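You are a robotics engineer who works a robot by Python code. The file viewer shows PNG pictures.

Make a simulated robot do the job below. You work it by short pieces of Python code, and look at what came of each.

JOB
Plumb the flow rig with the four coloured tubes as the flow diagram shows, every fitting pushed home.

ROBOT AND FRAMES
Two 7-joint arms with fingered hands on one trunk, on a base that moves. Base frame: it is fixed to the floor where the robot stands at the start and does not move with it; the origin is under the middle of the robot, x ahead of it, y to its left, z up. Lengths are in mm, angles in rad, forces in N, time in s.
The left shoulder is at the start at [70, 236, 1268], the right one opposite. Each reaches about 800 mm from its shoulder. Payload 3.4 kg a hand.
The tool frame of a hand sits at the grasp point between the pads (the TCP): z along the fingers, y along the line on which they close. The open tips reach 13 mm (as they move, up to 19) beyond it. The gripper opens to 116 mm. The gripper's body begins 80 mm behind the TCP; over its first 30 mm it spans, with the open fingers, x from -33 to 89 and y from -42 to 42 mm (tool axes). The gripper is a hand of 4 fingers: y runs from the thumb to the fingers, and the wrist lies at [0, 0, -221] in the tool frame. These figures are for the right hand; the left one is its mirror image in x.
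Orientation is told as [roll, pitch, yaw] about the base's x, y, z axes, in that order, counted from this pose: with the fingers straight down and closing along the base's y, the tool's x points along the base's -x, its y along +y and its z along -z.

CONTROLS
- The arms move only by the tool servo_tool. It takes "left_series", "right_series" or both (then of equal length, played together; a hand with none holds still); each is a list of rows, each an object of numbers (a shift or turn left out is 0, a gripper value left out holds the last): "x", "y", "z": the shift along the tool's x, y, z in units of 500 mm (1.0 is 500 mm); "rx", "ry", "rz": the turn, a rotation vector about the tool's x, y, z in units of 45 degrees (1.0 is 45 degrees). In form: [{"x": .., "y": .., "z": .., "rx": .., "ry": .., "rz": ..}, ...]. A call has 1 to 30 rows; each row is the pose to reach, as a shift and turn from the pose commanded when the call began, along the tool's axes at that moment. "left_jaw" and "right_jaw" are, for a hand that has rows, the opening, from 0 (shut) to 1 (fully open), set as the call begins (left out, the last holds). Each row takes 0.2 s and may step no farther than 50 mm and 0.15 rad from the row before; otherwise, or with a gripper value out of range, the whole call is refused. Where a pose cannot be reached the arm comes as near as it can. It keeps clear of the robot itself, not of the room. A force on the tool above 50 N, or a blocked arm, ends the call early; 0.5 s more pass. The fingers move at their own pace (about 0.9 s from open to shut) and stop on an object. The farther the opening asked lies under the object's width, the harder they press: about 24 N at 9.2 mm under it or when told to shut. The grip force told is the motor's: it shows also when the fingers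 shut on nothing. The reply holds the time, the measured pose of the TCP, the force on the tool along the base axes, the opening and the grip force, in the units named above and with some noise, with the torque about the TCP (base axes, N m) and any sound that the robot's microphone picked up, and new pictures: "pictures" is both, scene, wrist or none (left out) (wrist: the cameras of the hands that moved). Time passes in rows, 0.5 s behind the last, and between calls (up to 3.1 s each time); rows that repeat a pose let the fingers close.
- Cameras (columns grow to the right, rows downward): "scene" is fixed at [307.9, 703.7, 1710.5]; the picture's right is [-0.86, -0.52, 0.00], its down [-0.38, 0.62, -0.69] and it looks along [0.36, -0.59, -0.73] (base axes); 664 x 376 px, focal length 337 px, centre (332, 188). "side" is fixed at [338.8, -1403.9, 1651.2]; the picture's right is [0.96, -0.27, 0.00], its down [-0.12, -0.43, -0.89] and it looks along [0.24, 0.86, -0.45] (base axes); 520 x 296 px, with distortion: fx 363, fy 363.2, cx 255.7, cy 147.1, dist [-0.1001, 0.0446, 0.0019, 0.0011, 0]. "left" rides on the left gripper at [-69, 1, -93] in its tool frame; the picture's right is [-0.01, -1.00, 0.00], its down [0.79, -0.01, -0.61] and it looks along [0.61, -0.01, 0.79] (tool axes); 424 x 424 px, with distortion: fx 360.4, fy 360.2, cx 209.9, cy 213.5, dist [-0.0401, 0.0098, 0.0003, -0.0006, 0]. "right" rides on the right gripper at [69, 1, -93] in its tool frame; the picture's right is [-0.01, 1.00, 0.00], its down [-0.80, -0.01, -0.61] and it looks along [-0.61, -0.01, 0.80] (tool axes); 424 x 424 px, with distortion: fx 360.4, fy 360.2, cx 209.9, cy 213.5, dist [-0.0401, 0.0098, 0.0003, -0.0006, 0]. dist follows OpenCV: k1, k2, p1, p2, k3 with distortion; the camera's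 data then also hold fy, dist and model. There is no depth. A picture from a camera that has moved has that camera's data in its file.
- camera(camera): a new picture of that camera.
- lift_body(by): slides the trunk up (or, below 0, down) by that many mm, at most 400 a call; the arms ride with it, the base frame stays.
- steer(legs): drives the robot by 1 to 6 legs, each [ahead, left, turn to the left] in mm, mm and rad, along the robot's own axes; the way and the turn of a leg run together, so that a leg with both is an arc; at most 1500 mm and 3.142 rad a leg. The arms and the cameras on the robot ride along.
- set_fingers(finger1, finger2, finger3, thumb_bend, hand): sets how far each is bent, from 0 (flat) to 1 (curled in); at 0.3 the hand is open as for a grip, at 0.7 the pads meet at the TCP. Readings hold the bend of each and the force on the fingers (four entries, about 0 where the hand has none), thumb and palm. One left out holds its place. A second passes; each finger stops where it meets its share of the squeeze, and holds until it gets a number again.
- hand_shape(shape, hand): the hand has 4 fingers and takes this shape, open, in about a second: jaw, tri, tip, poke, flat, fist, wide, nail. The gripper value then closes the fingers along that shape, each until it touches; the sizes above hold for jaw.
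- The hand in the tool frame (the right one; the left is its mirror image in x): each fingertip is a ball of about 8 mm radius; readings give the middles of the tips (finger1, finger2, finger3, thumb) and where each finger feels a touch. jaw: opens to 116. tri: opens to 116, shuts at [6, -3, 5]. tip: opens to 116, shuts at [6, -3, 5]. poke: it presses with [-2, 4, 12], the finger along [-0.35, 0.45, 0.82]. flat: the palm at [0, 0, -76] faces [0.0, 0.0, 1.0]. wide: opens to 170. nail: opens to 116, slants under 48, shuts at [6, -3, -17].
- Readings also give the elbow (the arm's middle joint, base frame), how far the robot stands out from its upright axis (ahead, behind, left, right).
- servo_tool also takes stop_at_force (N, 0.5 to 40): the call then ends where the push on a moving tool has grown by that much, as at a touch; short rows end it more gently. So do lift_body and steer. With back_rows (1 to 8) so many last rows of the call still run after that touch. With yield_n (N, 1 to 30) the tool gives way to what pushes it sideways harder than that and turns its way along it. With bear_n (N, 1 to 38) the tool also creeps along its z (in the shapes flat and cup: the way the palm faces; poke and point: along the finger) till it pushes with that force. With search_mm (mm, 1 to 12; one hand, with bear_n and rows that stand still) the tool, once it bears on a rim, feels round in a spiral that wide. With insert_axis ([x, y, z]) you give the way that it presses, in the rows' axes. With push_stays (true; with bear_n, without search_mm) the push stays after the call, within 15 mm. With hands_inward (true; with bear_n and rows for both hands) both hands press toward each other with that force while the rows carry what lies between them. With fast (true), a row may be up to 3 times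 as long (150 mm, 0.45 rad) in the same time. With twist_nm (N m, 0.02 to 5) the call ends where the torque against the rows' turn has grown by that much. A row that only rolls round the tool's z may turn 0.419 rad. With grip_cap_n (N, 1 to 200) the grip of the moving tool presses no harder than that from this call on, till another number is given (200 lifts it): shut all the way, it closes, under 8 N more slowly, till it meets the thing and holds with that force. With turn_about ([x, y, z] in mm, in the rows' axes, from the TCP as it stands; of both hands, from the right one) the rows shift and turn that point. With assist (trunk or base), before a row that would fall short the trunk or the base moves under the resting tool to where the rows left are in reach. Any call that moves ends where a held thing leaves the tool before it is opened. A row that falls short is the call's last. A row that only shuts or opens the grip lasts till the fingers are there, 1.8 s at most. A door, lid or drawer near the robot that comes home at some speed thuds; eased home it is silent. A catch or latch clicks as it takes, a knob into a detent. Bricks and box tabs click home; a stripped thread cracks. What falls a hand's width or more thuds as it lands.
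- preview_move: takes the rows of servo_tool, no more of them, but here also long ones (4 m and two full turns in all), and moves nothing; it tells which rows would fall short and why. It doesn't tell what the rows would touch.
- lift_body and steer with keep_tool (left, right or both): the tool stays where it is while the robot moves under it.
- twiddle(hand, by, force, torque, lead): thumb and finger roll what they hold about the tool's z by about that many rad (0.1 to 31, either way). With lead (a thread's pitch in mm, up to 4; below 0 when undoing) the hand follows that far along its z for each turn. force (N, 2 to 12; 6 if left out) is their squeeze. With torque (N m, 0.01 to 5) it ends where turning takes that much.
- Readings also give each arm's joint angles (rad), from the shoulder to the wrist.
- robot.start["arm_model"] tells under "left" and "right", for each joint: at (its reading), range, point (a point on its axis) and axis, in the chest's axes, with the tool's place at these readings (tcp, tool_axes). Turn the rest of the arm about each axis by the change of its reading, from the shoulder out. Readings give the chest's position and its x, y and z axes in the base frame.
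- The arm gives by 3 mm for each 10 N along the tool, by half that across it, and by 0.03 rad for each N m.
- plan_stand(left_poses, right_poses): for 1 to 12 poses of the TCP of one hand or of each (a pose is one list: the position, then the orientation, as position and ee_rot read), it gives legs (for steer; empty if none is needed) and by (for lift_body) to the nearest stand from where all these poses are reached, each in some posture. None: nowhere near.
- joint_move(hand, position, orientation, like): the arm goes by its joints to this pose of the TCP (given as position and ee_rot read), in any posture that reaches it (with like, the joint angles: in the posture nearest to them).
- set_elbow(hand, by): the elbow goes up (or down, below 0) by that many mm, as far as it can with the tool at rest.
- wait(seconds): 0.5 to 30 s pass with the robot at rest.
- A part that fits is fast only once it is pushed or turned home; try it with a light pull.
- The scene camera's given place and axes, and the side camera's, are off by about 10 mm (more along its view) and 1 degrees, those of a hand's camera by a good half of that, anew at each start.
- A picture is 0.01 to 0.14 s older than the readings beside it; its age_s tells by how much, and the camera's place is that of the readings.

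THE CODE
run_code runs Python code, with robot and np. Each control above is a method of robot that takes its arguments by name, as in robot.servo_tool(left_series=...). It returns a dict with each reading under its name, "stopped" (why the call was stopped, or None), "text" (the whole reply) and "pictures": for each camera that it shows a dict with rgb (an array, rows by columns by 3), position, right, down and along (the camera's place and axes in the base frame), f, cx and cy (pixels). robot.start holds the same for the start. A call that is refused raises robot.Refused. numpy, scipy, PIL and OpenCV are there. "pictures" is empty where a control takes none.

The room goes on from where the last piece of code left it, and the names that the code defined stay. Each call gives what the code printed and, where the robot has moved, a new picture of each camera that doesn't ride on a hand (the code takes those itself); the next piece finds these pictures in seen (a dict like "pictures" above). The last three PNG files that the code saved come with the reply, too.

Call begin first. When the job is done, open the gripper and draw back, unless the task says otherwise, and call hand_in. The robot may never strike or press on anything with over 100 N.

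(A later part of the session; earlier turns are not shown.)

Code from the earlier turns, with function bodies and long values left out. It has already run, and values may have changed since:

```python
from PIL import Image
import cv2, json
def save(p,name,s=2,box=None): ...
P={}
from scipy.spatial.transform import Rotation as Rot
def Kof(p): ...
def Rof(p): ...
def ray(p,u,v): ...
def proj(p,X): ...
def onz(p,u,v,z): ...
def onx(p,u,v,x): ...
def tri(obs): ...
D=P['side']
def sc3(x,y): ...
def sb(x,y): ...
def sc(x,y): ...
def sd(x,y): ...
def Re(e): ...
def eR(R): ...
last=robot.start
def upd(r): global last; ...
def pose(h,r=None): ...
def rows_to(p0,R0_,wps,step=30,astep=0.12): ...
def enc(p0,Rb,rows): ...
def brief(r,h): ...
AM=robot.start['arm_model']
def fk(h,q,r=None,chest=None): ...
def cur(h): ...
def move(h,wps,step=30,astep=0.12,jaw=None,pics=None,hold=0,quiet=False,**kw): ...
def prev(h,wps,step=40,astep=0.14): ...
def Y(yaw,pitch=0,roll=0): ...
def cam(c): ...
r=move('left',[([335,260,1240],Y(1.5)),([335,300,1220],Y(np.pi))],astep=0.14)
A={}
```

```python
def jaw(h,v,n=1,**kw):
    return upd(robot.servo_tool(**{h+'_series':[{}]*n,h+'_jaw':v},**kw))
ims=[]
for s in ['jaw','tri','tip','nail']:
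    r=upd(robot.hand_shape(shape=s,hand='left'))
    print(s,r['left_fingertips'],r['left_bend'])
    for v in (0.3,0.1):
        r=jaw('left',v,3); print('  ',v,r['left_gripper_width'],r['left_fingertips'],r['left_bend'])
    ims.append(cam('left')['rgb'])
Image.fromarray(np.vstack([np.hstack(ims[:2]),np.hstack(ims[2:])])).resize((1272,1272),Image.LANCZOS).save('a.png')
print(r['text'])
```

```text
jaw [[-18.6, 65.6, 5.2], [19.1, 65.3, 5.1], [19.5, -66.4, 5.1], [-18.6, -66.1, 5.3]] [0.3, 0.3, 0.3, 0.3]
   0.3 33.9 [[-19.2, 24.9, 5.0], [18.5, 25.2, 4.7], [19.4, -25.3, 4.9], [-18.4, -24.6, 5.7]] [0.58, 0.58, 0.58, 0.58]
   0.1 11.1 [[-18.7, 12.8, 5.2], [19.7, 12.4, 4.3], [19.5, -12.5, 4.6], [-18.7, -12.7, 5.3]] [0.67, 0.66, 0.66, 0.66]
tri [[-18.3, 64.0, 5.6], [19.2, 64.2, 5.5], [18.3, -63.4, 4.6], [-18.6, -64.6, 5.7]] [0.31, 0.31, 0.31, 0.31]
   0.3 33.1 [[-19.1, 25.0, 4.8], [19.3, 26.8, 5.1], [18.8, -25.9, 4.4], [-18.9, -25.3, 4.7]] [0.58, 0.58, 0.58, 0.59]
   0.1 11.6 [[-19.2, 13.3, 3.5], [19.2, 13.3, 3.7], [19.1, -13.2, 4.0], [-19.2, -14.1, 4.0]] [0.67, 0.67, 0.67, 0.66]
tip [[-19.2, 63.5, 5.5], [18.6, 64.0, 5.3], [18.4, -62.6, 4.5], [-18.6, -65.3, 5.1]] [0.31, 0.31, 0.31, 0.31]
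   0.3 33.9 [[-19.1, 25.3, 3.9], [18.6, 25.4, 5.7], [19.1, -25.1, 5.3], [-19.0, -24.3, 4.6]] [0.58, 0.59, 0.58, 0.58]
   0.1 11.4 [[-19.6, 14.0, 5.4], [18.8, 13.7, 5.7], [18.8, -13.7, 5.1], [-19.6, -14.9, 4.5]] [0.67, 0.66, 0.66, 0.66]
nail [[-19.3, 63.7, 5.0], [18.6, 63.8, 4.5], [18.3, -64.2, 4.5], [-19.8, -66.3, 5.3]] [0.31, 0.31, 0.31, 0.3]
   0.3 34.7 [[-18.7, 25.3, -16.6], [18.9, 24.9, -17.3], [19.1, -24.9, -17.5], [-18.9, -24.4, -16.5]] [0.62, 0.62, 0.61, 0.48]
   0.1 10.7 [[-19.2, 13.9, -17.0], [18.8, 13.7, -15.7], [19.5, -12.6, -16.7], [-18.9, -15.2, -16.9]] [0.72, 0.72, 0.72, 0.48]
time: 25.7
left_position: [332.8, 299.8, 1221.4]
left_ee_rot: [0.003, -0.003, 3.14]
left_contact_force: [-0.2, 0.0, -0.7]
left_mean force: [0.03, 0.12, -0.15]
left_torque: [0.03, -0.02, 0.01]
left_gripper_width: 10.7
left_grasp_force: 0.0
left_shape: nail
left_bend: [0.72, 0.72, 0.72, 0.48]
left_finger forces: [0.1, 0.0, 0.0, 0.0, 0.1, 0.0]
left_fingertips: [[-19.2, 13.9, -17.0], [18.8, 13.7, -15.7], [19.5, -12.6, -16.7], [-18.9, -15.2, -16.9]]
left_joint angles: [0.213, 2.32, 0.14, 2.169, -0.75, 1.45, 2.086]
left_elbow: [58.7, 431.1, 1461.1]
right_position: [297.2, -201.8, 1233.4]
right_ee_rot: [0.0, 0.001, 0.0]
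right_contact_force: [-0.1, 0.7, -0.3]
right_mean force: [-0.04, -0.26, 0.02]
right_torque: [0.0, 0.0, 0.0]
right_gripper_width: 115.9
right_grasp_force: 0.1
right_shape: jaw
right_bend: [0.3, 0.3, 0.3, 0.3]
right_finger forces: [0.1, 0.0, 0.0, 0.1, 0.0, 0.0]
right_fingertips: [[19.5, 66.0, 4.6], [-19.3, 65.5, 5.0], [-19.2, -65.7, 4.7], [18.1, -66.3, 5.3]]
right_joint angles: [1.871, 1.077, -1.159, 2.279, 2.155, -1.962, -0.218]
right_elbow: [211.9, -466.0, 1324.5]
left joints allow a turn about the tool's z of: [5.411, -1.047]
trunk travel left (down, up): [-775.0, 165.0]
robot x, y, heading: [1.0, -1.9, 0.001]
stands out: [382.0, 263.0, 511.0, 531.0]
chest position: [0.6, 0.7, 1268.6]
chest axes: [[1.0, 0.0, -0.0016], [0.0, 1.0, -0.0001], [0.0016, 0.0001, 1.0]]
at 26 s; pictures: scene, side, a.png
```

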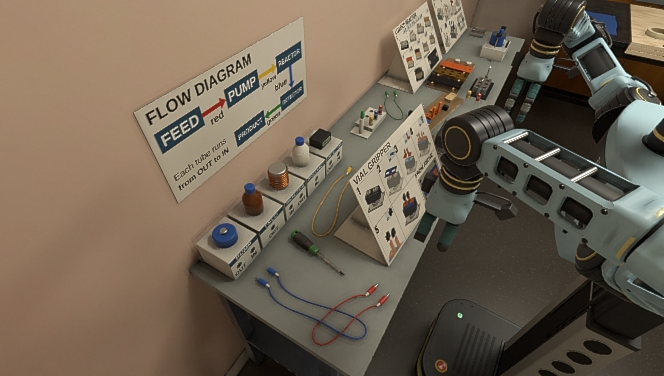

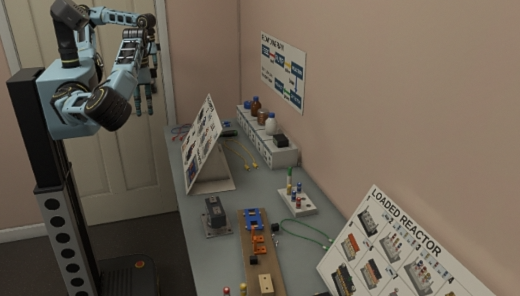

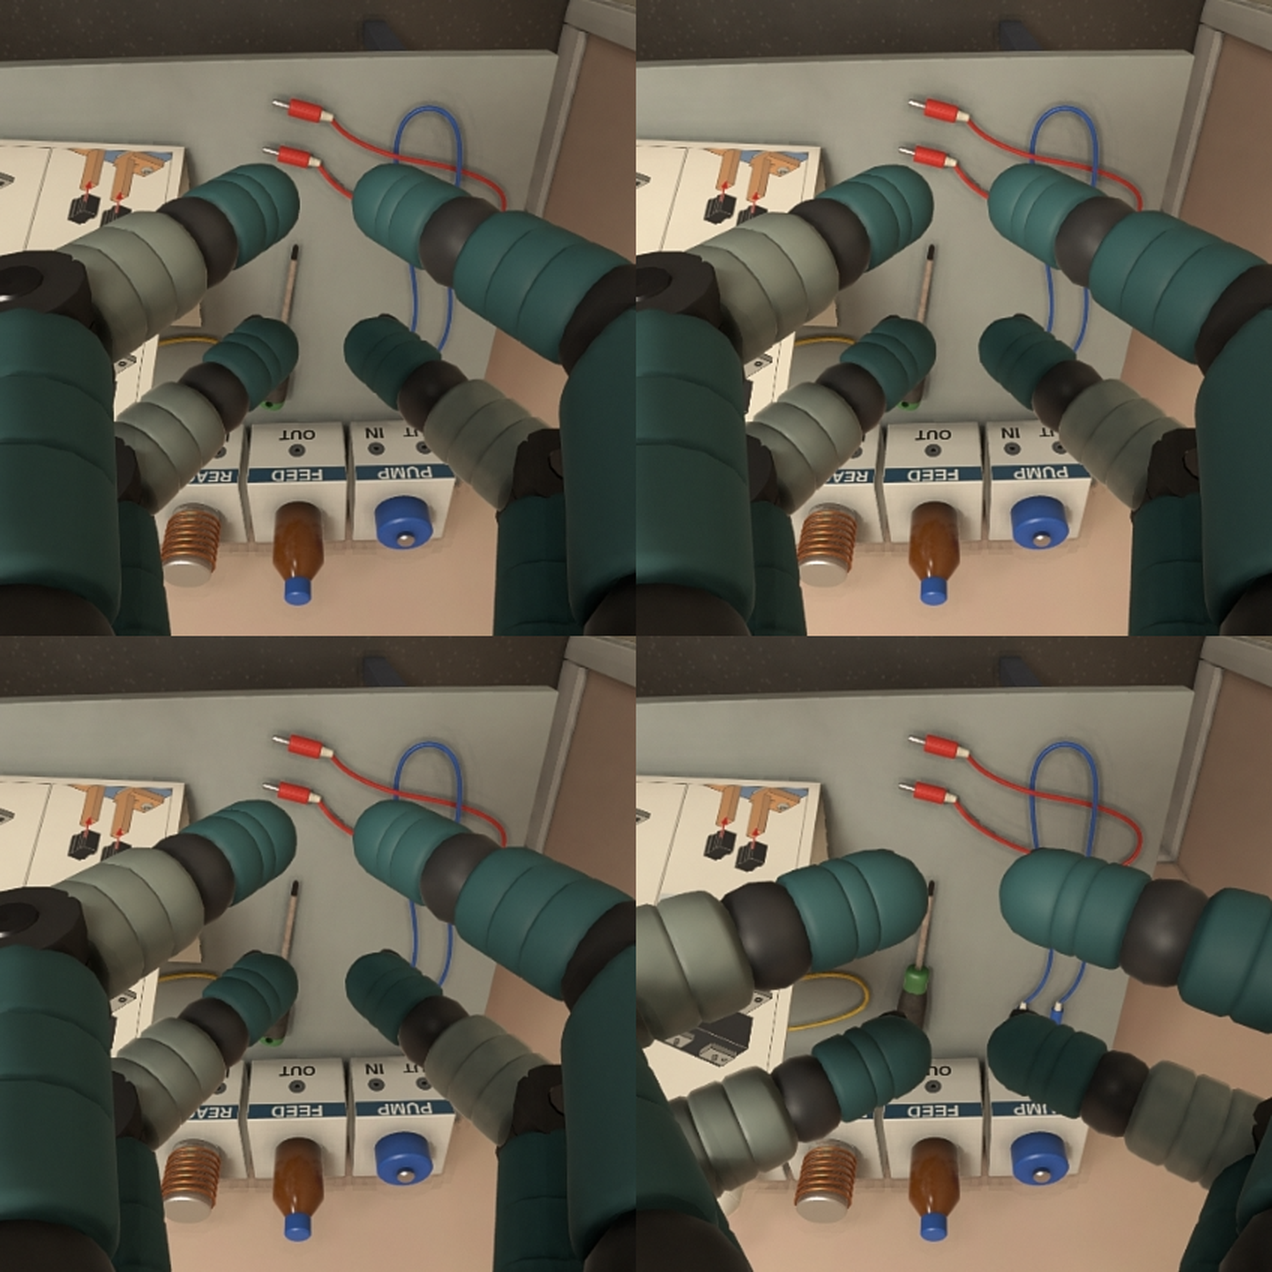

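```python
upd(robot.hand_shape(shape='jaw',hand='left'))
PI=np.pi
r=move('left',[([335,380,1180],Y(PI)),([390,390,960],Y(PI))],jaw=1.0,hold=2)
def shot(h,name=None):
    r=upd(robot.wait(seconds=0.5))
    p=dict(cam(h)); p['tp'],p['tR']=pose(h,r); p['h']=h; p['tips']=np.array(r[h+'_fingertips'])
    if name: A[name]=p
    return p
def show(p,name,s=2.5,box=None,flip=False):
    save(p,name,s,box)
show(shot('left','l1'),'a.png')
r=move('left',[([385,310,935],Y(PI))],hold=2)
show(shot('left','l2'),'b.png')
print(r['left_joint angles'],r['left_elbow'])
```

```text
left t 29.8 pos [391.8, 393.9, 961.1] rot [-0.007, 0.002, -3.137] F [0.1, 0.4, 0.2] w 115.8 g 0.1 stop None 
left t 31.7 pos [384.1, 307.1, 933.0] rot [0.005, -0.002, 3.139] F [-0.6, 0.0, 0.2] w 115.8 g 0.1 stop None 
[-0.817, 2.199, 0.264, 2.093, -1.471, 0.813, 2.396] [209.1, 452.8, 1360.2]
at 32 s; pictures: scene, side, a.png, b.png
```

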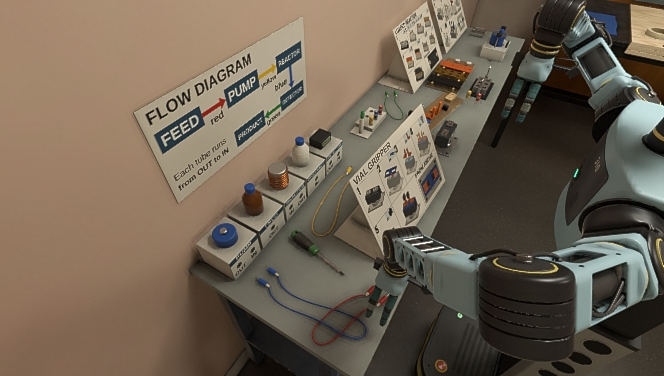

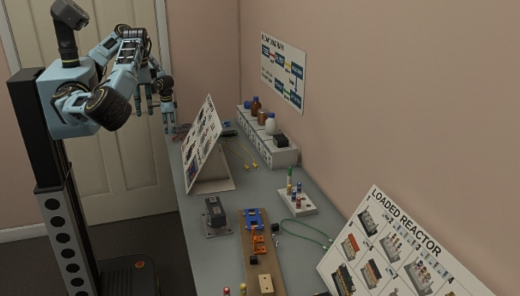

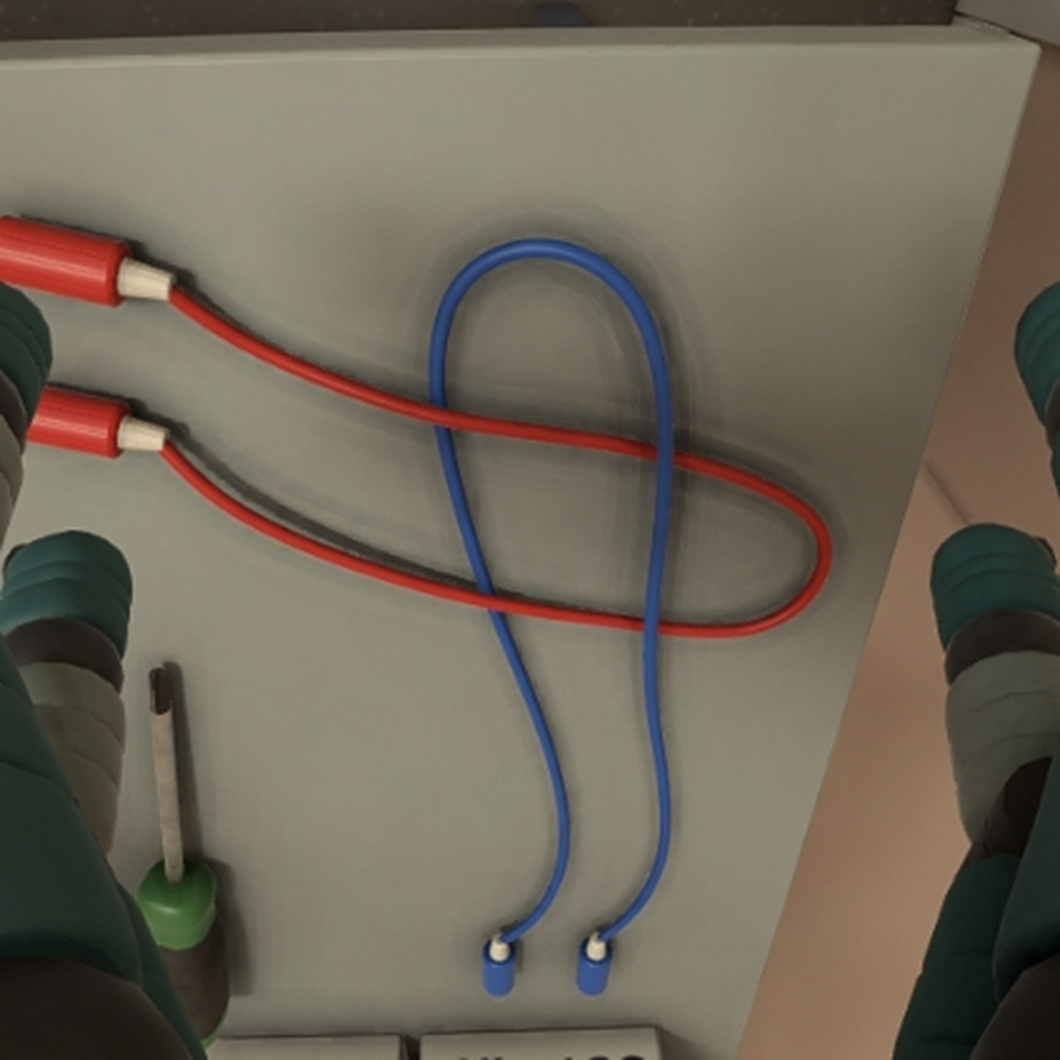

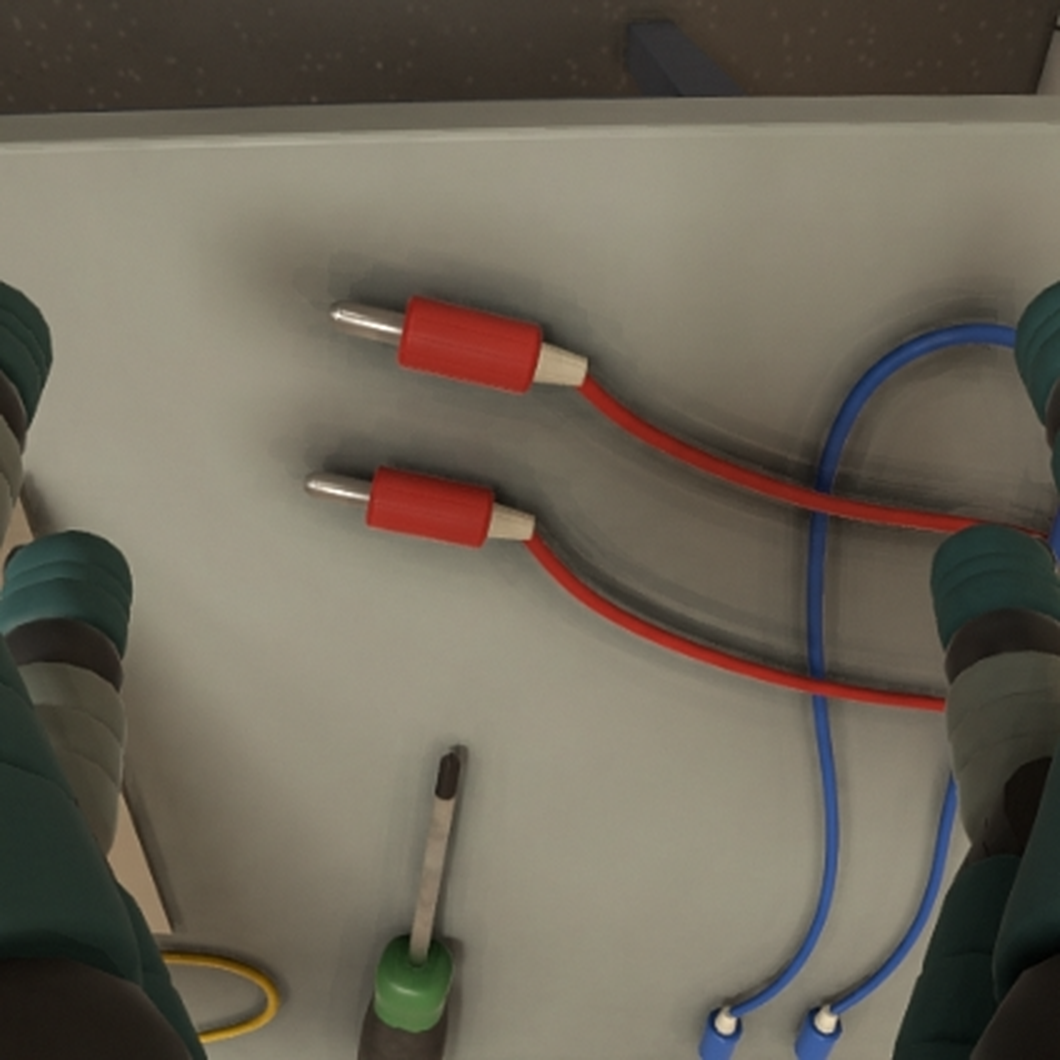

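```python
def O(h,phi=0,tilt=0,roll=0):
    # phi: heading of the hand's 'front' (side away from the camera); tilt>0: fingers point forward
    base=Y(PI) if h=='left' else Y(0)
    return Rot.from_euler('z',phi).as_matrix()@Rot.from_euler('y',-tilt).as_matrix()@Rot.from_euler('x',roll).as_matrix()@base
move('left',[([360,310,1080],O('left'))])
CAL={'left':[],'right':[]}
views=[([350,200,1100],0,0,0),([350,110,1090],0,0,0),([350,90,1110],0.4,0,0),([380,200,1090],-0.6,0,0),([400,290,1070],-1.2,0,0),([380,260,1120],-0.7,0.35,0),
([380,120,1120],0,0.4,0),([350,120,1130],0,-0.25,0),([350,130,1100],0,0.1,0.35),([350,130,1100],0,0.1,-0.35),([340,160,1200],-0.2,0.1,0)]
for p,a,b,c in views:
    r=move('left',[(p,O('left',a,b,c))],hold=2)
    if r['stopped']: break
    CAL['left'].append(shot('left'))
def mosaic(ps,name,n=4,s=1):
    ims=[np.asarray(p['rgb']) for p in ps]
    while len(ims)%n: ims.append(ims[0]*0)
    im=Image.fromarray(np.vstack([np.hstack(ims[i:i+n]) for i in range(0,len(ims),n)]))
    im.resize((int(im.width*s),int(im.height*s)),Image.LANCZOS).save(name)
mosaic(CAL['left'],'a.png',4,0.8)
```

```text
left t 33.7 pos [361.0, 308.6, 1080.1] rot [0.0, 0.001, 3.142] F [-0.5, -0.3, 0.5] w 115.8 g 0.1 stop None 
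left t 35.3 pos [349.0, 200.7, 1101.1] rot [-0.004, 0.003, -3.141] F [0.4, 0.1, 1.6] w 115.8 g 0.0 stop None 
left t 37.3 pos [350.3, 109.4, 1089.9] rot [-0.003, -0.002, -3.142] F [0.3, 0.5, 0.4] w 115.8 g 0.1 stop None 
left t 38.7 pos [349.8, 103.8, 1099.9] rot [0.002, 0.001, -2.981] F [-0.2, 0.6, 0.0] w 115.8 g 0.1 stop None 
left t 41.4 pos [379.5, 200.3, 1089.1] rot [0.005, 0.002, 2.54] F [-0.9, -0.7, 0.6] w 115.8 g 0.1 stop None 
left t 43.7 pos [399.5, 290.5, 1068.3] rot [0.001, 0.001, 1.938] F [-0.3, 0.2, 0.0] w 115.8 g 0.1 stop None 
left t 46.0 pos [381.6, 258.1, 1119.8] rot [-0.005, 0.349, 2.444] F [0.1, 0.4, 0.4] w 115.8 g 0.0 stop None 
left t 48.3 pos [379.9, 131.7, 1122.5] rot [0.004, 0.388, 3.098] F [0.1, 0.7, 0.7] w 115.8 g 0.1 stop None 
left t 51.3 pos [350.4, 118.8, 1130.3] rot [0.004, -0.242, 3.139] F [-0.1, 0.6, 0.2] w 115.8 g 0.0 stop None 
left t 53.2 pos [350.4, 126.9, 1107.6] rot [-0.248, -0.003, -3.131] F [0.7, 0.3, 0.4] w 115.8 g 0.0 stop None 
left t 55.5 pos [350.3, 131.7, 1099.8] rot [0.352, 0.099, -3.137] F [-0.1, 0.3, -0.2] w 115.8 g 0.0 stop None 
left t 57.7 pos [341.0, 157.3, 1200.9] rot [-0.001, 0.102, 2.937] F [0.0, -0.3, 0.2] w 115.8 g 0.1 stop None
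at 58 s; pictures: scene, side, a.png
```

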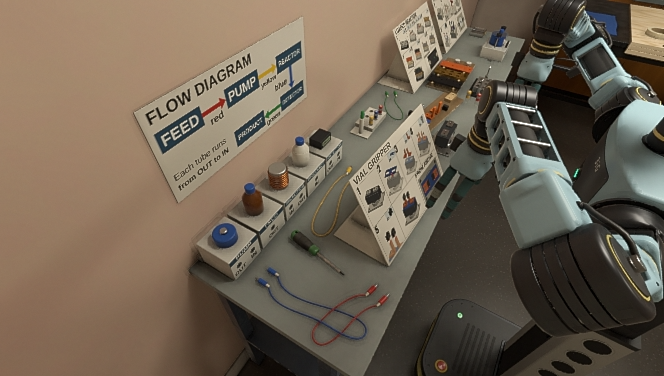

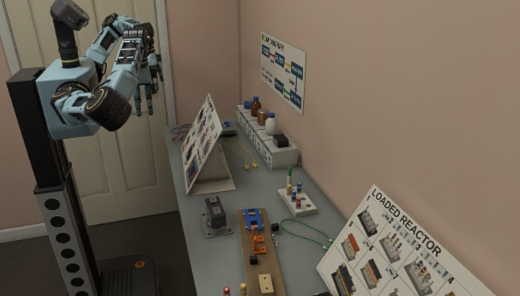

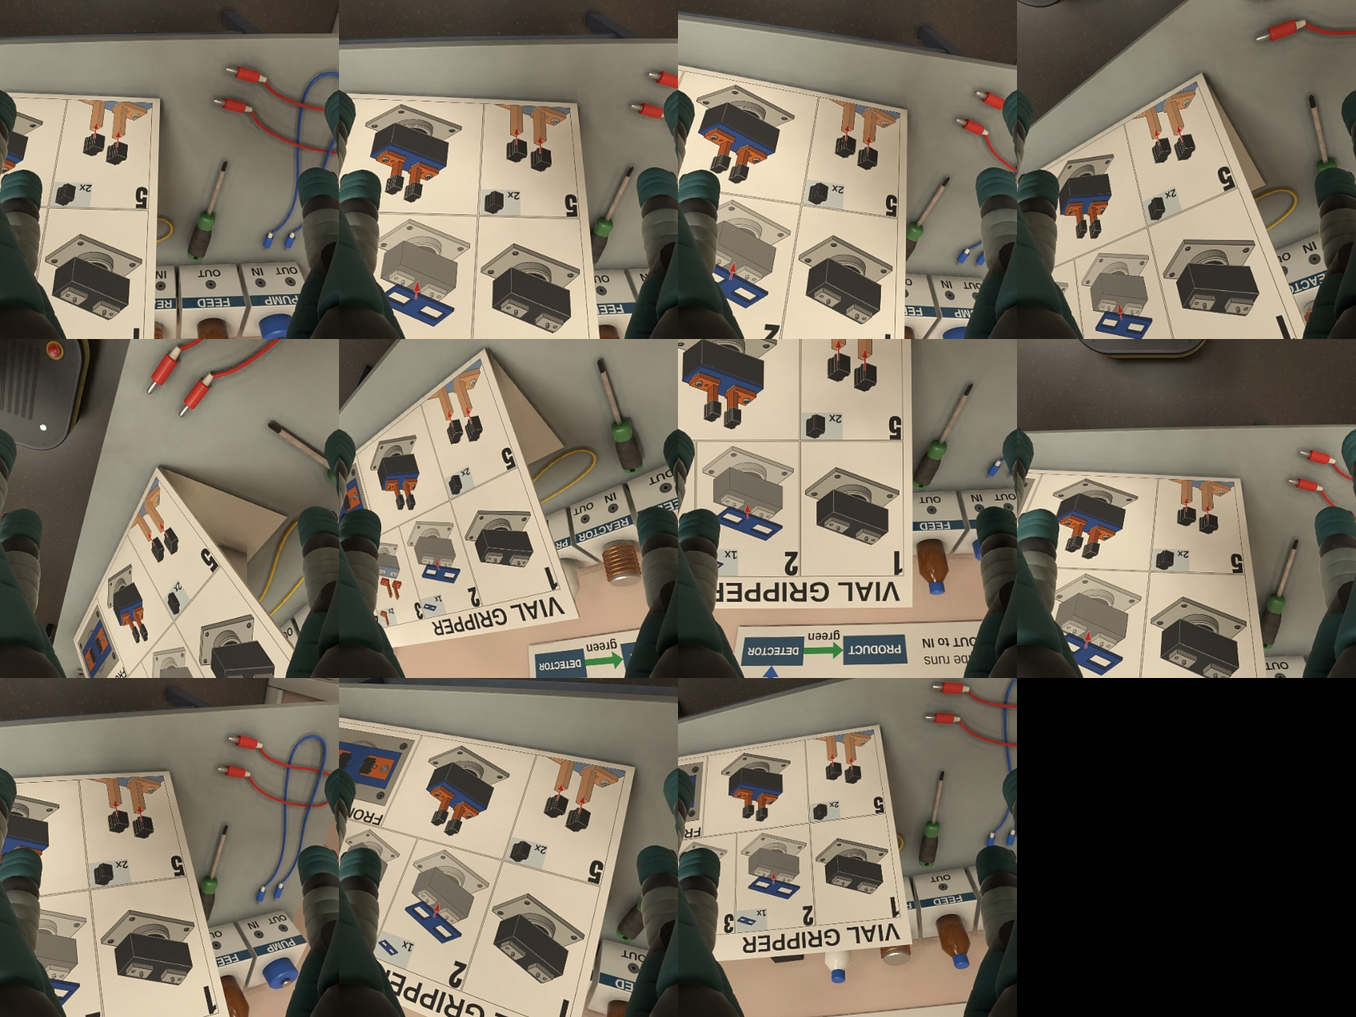

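```python
from scipy.optimize import least_squares
import itertools
def mount0(p):
    return p['tR'].T@(np.array(p['position'])-p['tp']), p['tR'].T@Rof(p).T
def feats(p):
    g=cv2.cvtColor(np.asarray(p['rgb']),cv2.COLOR_RGB2GRAY); g=cv2.resize(g,None,fx=2,fy=2,interpolation=cv2.INTER_CUBIC)
    m=np.full(g.shape,255,np.uint8); m[215:,:60]=0;m[415:,:130]=0;m[600:,:190]=0;m[215:,790:]=0;m[410:,715:]=0;m[600:,680:]=0
    k,d=cv2.SIFT_create(contrastThreshold=0.02,enable_precise_upscale=True).detectAndCompute(g,m)
    uv=(np.array([q.pt for q in k])+.5)/2-.5
    K,ds=Kof(p)
    return cv2.undistortPoints(uv[:,None,:],K,ds)[:,0,:],d
def calib(ps):
    F=[feats(p) for p in ps]; bf=cv2.BFMatcher(); M=[]
    for i,j in itertools.combinations(range(len(ps)),2):
        ms=[a for a,b in bf.knnMatch(F[i][1],F[j][1],k=2) if a.distance<0.7*b.distance]
        if len(ms)<8: continue
        M.append((i,j,F[i][0][[m.queryIdx for m in ms]],F[j][0][[m.trainIdx for m in ms]]))
    ms=[mount0(p) for p in ps]; t0=np.mean([m[0] for m in ms],0); Rm=Rot.from_matrix([m[1] for m in ms]).mean().as_matrix()
    n=len(ps)
    def cams(x):
        t=t0+x[:3]; Rc=Rm@Rot.from_rotvec(x[3:6]*1e-3).as_matrix(); out=[]
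        for k,p in enumerate(ps):
            e=x[6+6*k:12+6*k]; Rt=Rot.from_rotvec(e[3:]*1e-3).as_matrix()@p['tR']
            out.append((p['tp']+e[:3]+Rt@t,Rt@Rc))
        return out
    def epi(x,M):
        C=cams(x);res=[]
        for i,j,a,b in M:
            d=C[j][0]-C[i][0]; Tx=np.array([[0,-d[2],d[1]],[d[2],0,-d[0]],[-d[1],d[0],0]])
            E=C[i][1].T@Tx@C[j][1]; a1=np.c_[a,np.ones(len(a))];b1=np.c_[b,np.ones(len(b))]
            Eb=b1@E.T;Ea=a1@E
            res.append(360*np.sum(a1*Eb,1)/np.sqrt(Eb[:,0]**2+Eb[:,1]**2+Ea[:,0]**2+Ea[:,1]**2))
        return res
    sig=np.r_[[6]*3,[12]*3,np.tile([.3,.3,.3,.8,.8,.8],n)]
    x=np.zeros(6+6*n)
    for th in (8,2,1):
        M2=[(i,j,a[abs(e)<th],b[abs(e)<th]) for (i,j,a,b),e in zip(M,epi(x,M))]
        s=least_squares(lambda x:np.r_[np.concatenate(epi(x,M2))/0.8,x/sig],x,loss='soft_l1'); x=s.x
        e=np.concatenate(epi(x,M2)); print(th,len(e),'rms',e.std().round(3),np.round(x[:6],2).tolist())
    print('sd',np.sqrt(np.diag(np.linalg.inv(s.jac.T@s.jac)))[:6].round(2).tolist(),'pose corr rms',x[6:].reshape(-1,6).std(0).round(2).tolist())
    return t0+x[:3],Rm@Rot.from_rotvec(x[3:6]*1e-3).as_matrix()
MNT={}
MNT['left']=calib(CAL['left']+[A['l1'],A['l2']])
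print(MNT['left'][0],np.round(MNT['left'][1],4).tolist())
```

```text
8 9477 rms 1.407 [3.22, 0.59, -0.24, -0.98, 5.04, 12.86]
2 8855 rms 0.386 [3.96, 1.23, 0.59, 0.36, 7.94, 14.3]
1 8517 rms 0.263 [4.48, 1.34, 0.6, 1.99, 8.76, 15.02]
sd [0.55, 0.55, 0.75, 1.18, 1.3, 1.29] pose corr rms [0.67, 0.62, 0.54, 0.55, 1.61, 0.79]
[-64.9   1.6 -93.3] [[-0.0025, 0.7961, 0.6052], [-0.9999, 0.0078, -0.0143], [-0.0161, -0.6051, 0.7959]]
at 58 s; pictures: none, as the robot has not moved
```

```python
def fix(p):
    q=dict(p); t,Rc=MNT[p['h']]; q['position']=p['tp']+p['tR']@t; R=p['tR']@Rc
    q['right'],q['down'],q['along']=R[:,0],R[:,1],R[:,2]; return q
def px(p,x,y,s=2.5,box=(0,0)): return (fix(p),box[0]+(x+.5)/s-.5,box[1]+(y+.5)/s-.5)
print('relief1',tri([px(A['l1'],166,437),px(A['l2'],534,527)]))
print('relief2',tri([px(A['l1'],174,286),px(A['l2'],587,371)]))
print('sdtip',tri([px(A['l1'],160,668),px(A['l2'],451,754)]))
_move=move
def move(h,wps,**kw):
    r=_move(h,wps,**kw)
    p,R=pose(h,r); e=np.linalg.norm(p-np.array(wps[-1][0])); a=np.linalg.norm(Rot.from_matrix(R.T@wps[-1][1]).as_rotvec())
    if (e>6 or a>0.04) and not kw.get('quiet'): print('   !! off by',round(e,1),round(a,3),r[h+'_joint angles'],[l for l in r['text'].split('\n') if ':' not in l[:32] or 'short' in l])
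    return r
r=move('left',[([340,340,1200],O('left'))],hold=1)
r=upd(robot.steer(legs=[[190,60,0]]))
print(r['text'])
```

```text
relief1 (array([440.2, 309.6, 865.1]), [0.5, 0.5])
relief2 (array([402. , 319.9, 864.6]), [0.6, 0.6])
sdtip (array([524.7, 286.4, 859.8]), [0.5, 0.5])
left t 61.3 pos [338.3, 341.6, 1198.6] rot [0.001, 0.002, -3.139] F [-0.1, -0.8, 0.9] w 115.8 g 0.1 stop None 
time: 63.7
left_position: [530.0, 401.2, 1199.8]
left_ee_rot: [0.001, 0.004, -3.139]
left_contact_force: [-0.2, 0.8, -0.2]
left_torque: [-0.01, 0.01, -0.02]
left_gripper_width: 115.8
left_grasp_force: 0.0
left_shape: jaw
left_bend: [0.3, 0.3, 0.3, 0.29]
left_finger forces: [0.1, 0.0, 0.1, 0.0, 0.0, 0.0]
left_fingertips: [[-18.3, 66.5, 4.1], [19.1, 66.2, 5.6], [18.7, -66.1, 5.4], [-19.0, -65.9, 4.5]]
left_joint angles: [-0.424, 1.669, 0.925, 2.159, -1.203, 1.922, 2.29]
left_elbow: [297.5, 566.2, 1303.7]
right_position: [489.7, -140.6, 1233.0]
right_ee_rot: [0.0, 0.0, 0.0]
right_contact_force: [-0.1, 0.7, -0.7]
right_torque: [0.01, -0.01, -0.01]
right_gripper_width: 115.9
right_grasp_force: 0.1
right_shape: jaw
right_bend: [0.3, 0.3, 0.3, 0.3]
right_finger forces: [0.0, 0.1, 0.0, 0.0, 0.0, 0.1]
right_fingertips: [[19.5, 66.0, 4.6], [-19.3, 65.5, 5.0], [-19.2, -65.7, 4.7], [18.1, -66.3, 5.3]]
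right_joint angles: [1.871, 1.079, -1.159, 2.283, 2.157, -1.96, -0.216]
right_elbow: [406.4, -404.6, 1324.9]
trunk travel left (down, up): [-775.0, 165.0]
robot x, y, heading: [192.3, 60.0, -0.004]
stands out: [387.0, 263.0, 573.0, 531.0]
chest position: [194.6, 59.8, 1268.1]
chest axes: [[1.0, 0.0, -0.0009], [0.0, 1.0, -0.0004], [0.0009, 0.0004, 1.0]]
at 64 s; pictures: scene, side
```

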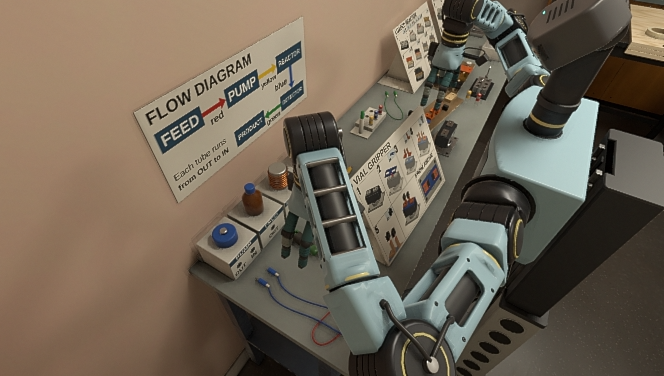

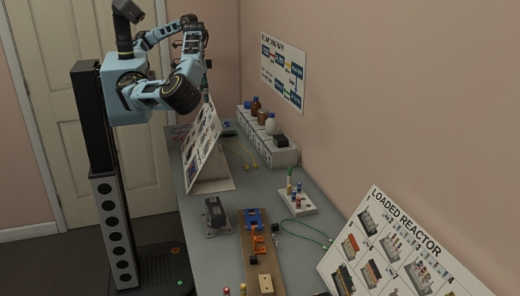

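```python
C=CAL['left']
print('easel top L',tri([px(C[6],912-678,607-339,.8),px(C[10],900-678,930-678,.8),px(C[5],579-339,617-339,.8)]))
print('easel bot L',tri([px(C[0],160,98,.8),px(C[4],160,467-339,.8),px(C[5],486-339,348-339,.8)]))
print('easel base back L',onz(*px(C[4],283,540-339,.8),860),onz(*px(C[5],567-339,446-339,.8),860))
V=[]
for p,a in [([650,400,1020],0),([690,420,955],0),([690,340,955],0),([670,300,1000],-0.3)]:
    r=move('left',[(p,O('left',a))],hold=2)
    if r['stopped']: break
    V.append(shot('left'))
mosaic(V,'a.png',2,1.5)
print(r['left_joint angles'],r['left_elbow'])
```

```text
easel top L (array([ 565. ,  185.2, 1123.1]), [5.0, 12.4, 8.1])
easel bot L (array([429. , 195.3, 860.1]), [1.7, 1.3, 0.4])
easel base back L [638.2 146.4 860. ] [623. 188. 860.]
left t 66.3 pos [651.7, 397.5, 1020.4] rot [0.001, 0.002, -3.139] F [-0.3, 0.0, 0.3] w 115.8 g 0.1 stop None 
left t 68.1 pos [689.0, 423.3, 953.6] rot [0.0, 0.0, 3.134] F [-0.6, -0.1, -0.2] w 115.8 g 0.0 stop None 
left t 69.9 pos [689.6, 338.6, 956.4] rot [-0.001, -0.002, -3.14] F [-0.8, -0.9, 0.0] w 115.8 g 0.1 stop None 
left t 71.6 pos [671.0, 300.7, 1000.1] rot [-0.003, 0.001, 2.847] F [0.1, 0.0, -0.5] w 115.8 g 0.1 stop None 
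[-0.944, 2.452, 0.606, 1.789, -1.157, 0.997, 2.018] [457.4, 455.3, 1376.8]
at 72 s; pictures: scene, side, a.png
```

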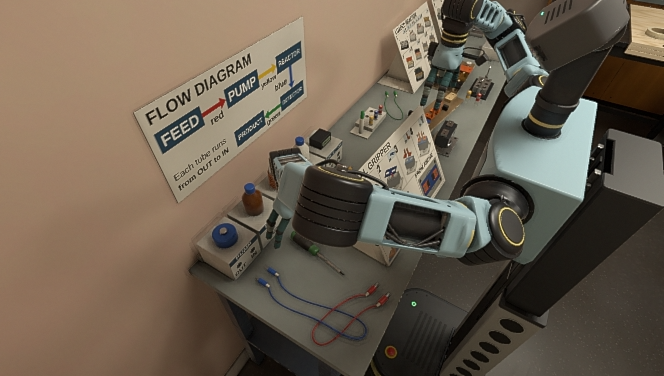

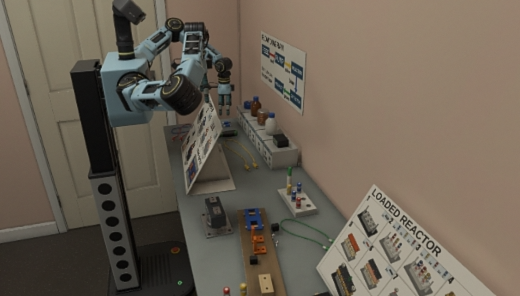

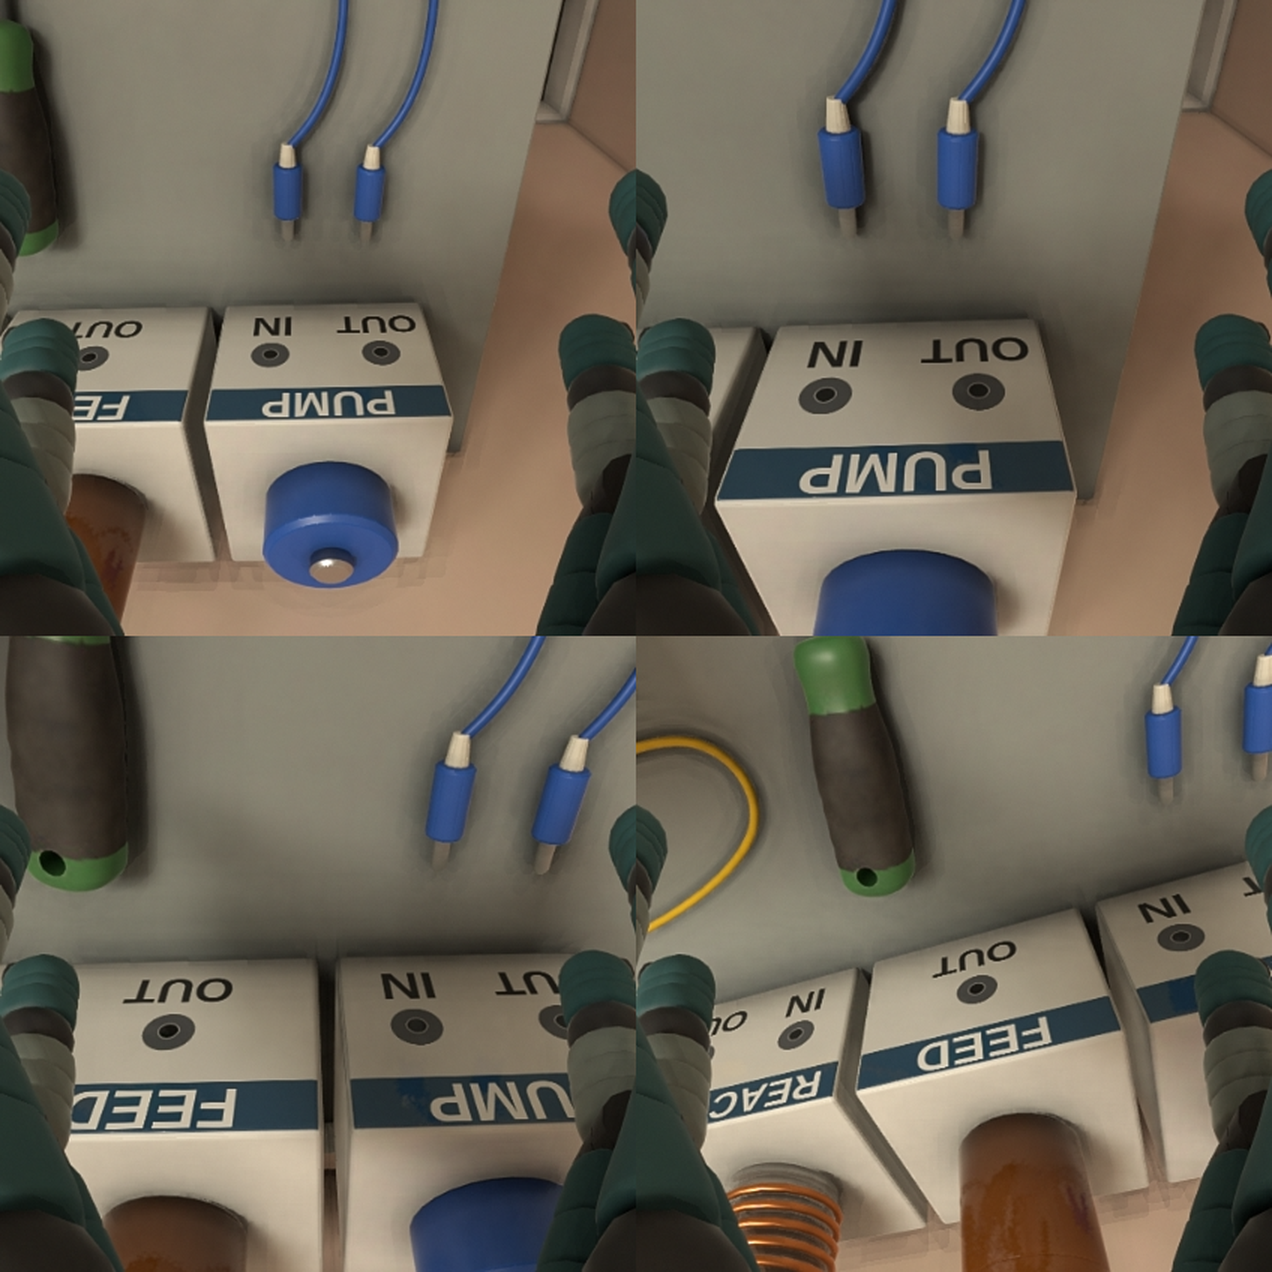

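```python
from scipy import ndimage as ndi
def portpx(p,u,v,rad=28):
    g=cv2.cvtColor(np.asarray(p['rgb']),cv2.COLOR_RGB2GRAY).astype(np.float32)
    s=4; G=cv2.resize(g,None,fx=s,fy=s,interpolation=cv2.INTER_CUBIC)
    U,Vv=int((u+.5)*s),int((v+.5)*s); r=rad*s
    x0,y0=max(0,U-r),max(0,Vv-r); W=G[y0:Vv+r,x0:U+r]
    bg=np.percentile(W,65); c=G[Vv-5*s:Vv+5*s,U-6*s:U+6*s]; fg=np.percentile(c,60)
    m=ndi.binary_fill_holes(W<(bg+fg)/2); lab,n=ndi.label(m); l=lab[Vv-y0,U-x0]
    if l==0: return None
    ys,xs=np.nonzero(lab==l)
    return (xs.mean()+x0+.5)/s-.5,(ys.mean()+y0+.5)/s-.5,(xs.max()-xs.min())/s,(ys.max()-ys.min())/s
def mp(k,x,y): return (x-636*(k%2)+.5)/1.5-.5,(y-636*(k//2)+.5)/1.5-.5
obs={'Pin':[(0,270,355),(1,825,395),(2,416,1027),(3,1181,937)],'Pout':[(0,381,352),(1,978,391)],'Fout':[(2,168,1031),(3,977,989)]}
PORT={}
for n,o in obs.items():
    L=[]
    for k,x,y in o:
        q=portpx(V[k],*mp(k,x,y)); L.append((fix(V[k]),q[0],q[1])); print('   ',np.round(q,1),np.round(mp(k,x,y),1))
    if n in('Pin','Pout','Fout'):
        xy={'Pin':(501,598),'Pout':(565,596),'Fout':(396,600)}[n]
    PORT[n],e=tri(L); print(n,PORT[n],e)
for n,o in {'A rel':[(0,288,146),(1,836,99),(2,461,735),(3,1161,686)],'B rel':[(0,374,147),(1,959,100),(2,578,740)],'top corner':[(0,206,421),(1,717,500),(2,352,1128)],'bot corner':[(0,227,307),(1,779,325),(2,339,958),(3,1097,901)],'top corner L':[(0,452,415),(1,1076,489)]}.items():
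    print(n,*tri([(fix(V[k]),*mp(k,x,y)) for k,x,y in o]))
save(V[1],'a.png',6,(90,20,270,300))
```

```text
[179.7 236.2  25.5  16. ] [179.8 236.5]
    [125.8 263.4  35.2  24. ] [125.8 263.2]
    [277.5 260.   34.8  23.8] [277.2 260.5]
    [362.9 200.6  31.5  18. ] [363.2 200.5]
Pin [766.  377.5 905.9] [0.6, 1.0, 0.7, 0.3]
    [253.6 234.7  25.5  16.5] [253.8 234.5]
    [227.9 260.7  34.5  24.5] [227.8 260.5]
Pout [773.5 434.8 896.3] [0.4, 0.4]
    [111.9 263.6  34.5  23.5] [111.8 263.2]
    [226.9 235.2  26.8  19. ] [227.2 235.2]
Fout [763.6 286.8 910.7] [0.2, 0.2]
A rel [672.4 387.9 867. ] [0.7, 1.3, 0.4, 0.2]
B rel [673.3 427.5 866.6] [0.4, 1.2, 0.8]
top corner [769.3 350.5 947.5] [0.4, 0.9, 0.5]
bot corner [765.6 350.9 864.2] [1.0, 1.4, 0.7, 0.4]
top corner L [775.6 464.4 939.9] [0.2, 0.2]
at 72 s; pictures: a.png
```

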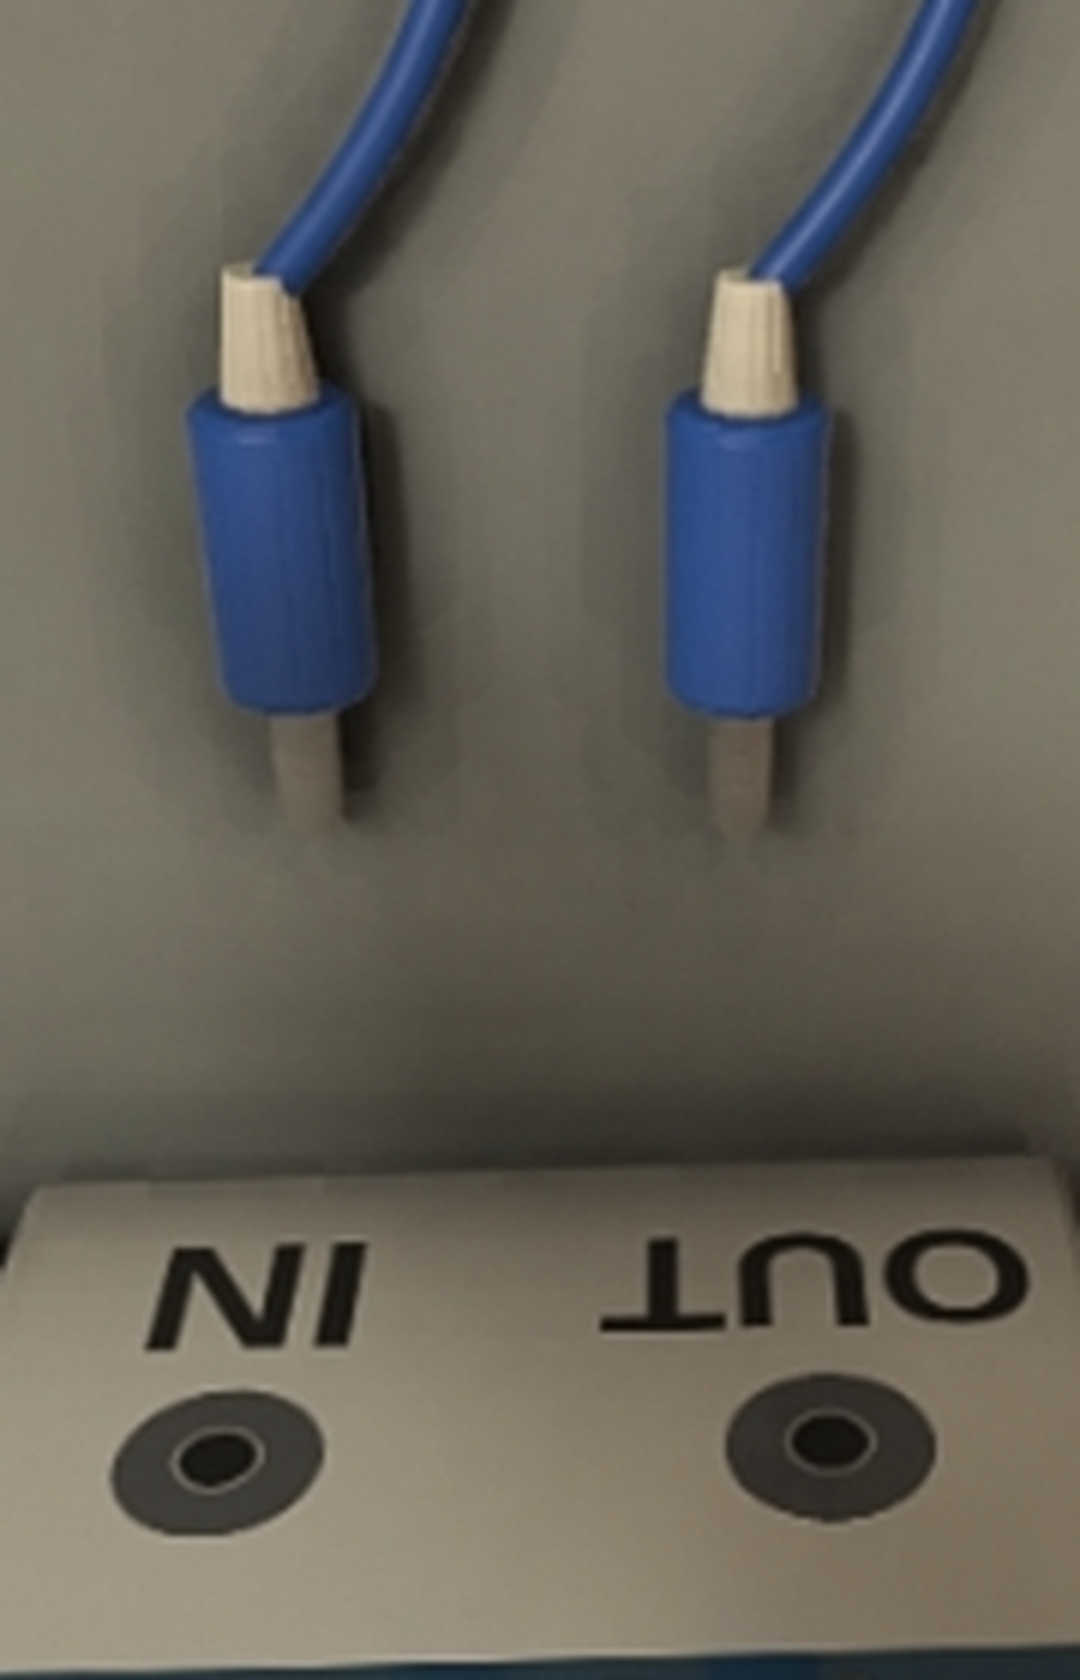

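```python
V2=[]
for p,a,b in [([670,330,960],0,0.3),([670,310,950],0,0.6),([670,400,930],0,0.6),([690,420,945],-0.5,0.3),([700,370,930],0,0),([720,380,925],0,0),([715,330,935],0.25,0),([700,290,930],0,0)]:
    r=move('left',[(p,O('left',a,b))],hold=2,step=20)
    if r['stopped']: break
    V2.append(shot('left'))
mosaic(V2,'a.png',4,0.9)
r=move('left',[([680,330,1000],O('left'))])
MNT['left']=calib(CAL['left']+[A['l1'],A['l2']]+V+V2)
print(MNT['left'][0],np.round(MNT['left'][1],4).tolist())
```

```text
left t 73.5 pos [671.8, 329.8, 959.2] rot [0.001, 0.297, 3.134] F [-0.2, 1.1, 0.8] w 115.8 g 0.1 stop None 
left t 75.3 pos [669.8, 315.8, 952.3] rot [0.002, 0.526, 3.141] F [-0.2, -0.7, 0.6] w 115.8 g 0.0 stop None 
   !! off by 6.2 0.074 [-1.148, 2.079, 0.66, 2.183, -2.346, 0.848, 3.019] ['left hand out of reach, approached as far as the arm can: row 3 (row 3: joint 1, 7 at its end (1 is at the shoulder); short by 7.0 mm and 0.087 rad)', "left joints allow a turn about the tool's z of: [6.283, 0.0]"]
left t 77.2 pos [669.7, 398.6, 930.1] rot [0.0, 0.598, -3.14] F [-0.4, -0.2, 0.8] w 115.8 g 0.1 stop None 
left t 79.4 pos [689.7, 421.3, 946.3] rot [0.0, 0.301, 2.642] F [-0.3, 0.5, -0.1] w 115.8 g 0.0 stop None 
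left t 81.8 pos [700.1, 369.2, 929.9] rot [-0.003, -0.002, 3.138] F [-0.6, -0.8, 0.1] w 115.8 g 0.0 stop None 
left t 83.3 pos [719.2, 379.8, 924.4] rot [-0.001, -0.002, 3.138] F [-0.3, -0.4, 0.7] w 115.8 g 0.0 stop None 
left t 85.3 pos [713.7, 332.3, 935.2] rot [0.004, 0.004, -2.886] F [0.6, 0.3, -0.1] w 115.8 g 0.2 stop None 
left t 86.5 pos [711.9, 323.9, 935.6] rot [0.003, 0.004, -2.93] F [0.4, -0.3, 0.5] w 115.8 g 0.0 stop None 
   !! off by 36.4 0.212 [-1.145, 2.567, 0.541, 1.522, -1.051, 0.859, 2.342] ['left hand out of reach, approached as far as the arm can: row 1 (row 1: joint 1, 2 at its end (1 is at the shoulder); short by 8.0 mm and 0.035 rad)', "left joints allow a turn about the tool's z of: [5.236, -0.524]"]
left t 88.6 pos [678.2, 331.8, 997.8] rot [0.001, -0.002, 3.14] F [0.4, -0.5, 0.7] w 115.8 g 0.1 stop None 
8 13322 rms 1.644 [3.88, 1.13, -0.3, -1.08, 6.14, 9.11]
2 12064 rms 0.423 [4.32, 1.56, -0.06, -0.47, 8.57, 11.32]
1 11505 rms 0.282 [4.54, 1.88, 0.04, 0.49, 10.17, 12.35]
sd [0.38, 0.41, 0.52, 0.77, 0.72, 0.85] pose corr rms [0.63, 0.53, 0.57, 0.83, 2.06, 2.24]
[-64.7   2.2 -93.7] [[-0.0057, 0.7952, 0.6063], [-0.9999, 0.0048, -0.0156], [-0.0153, -0.6063, 0.7951]]
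at 89 s; pictures: scene, side, a.png
```

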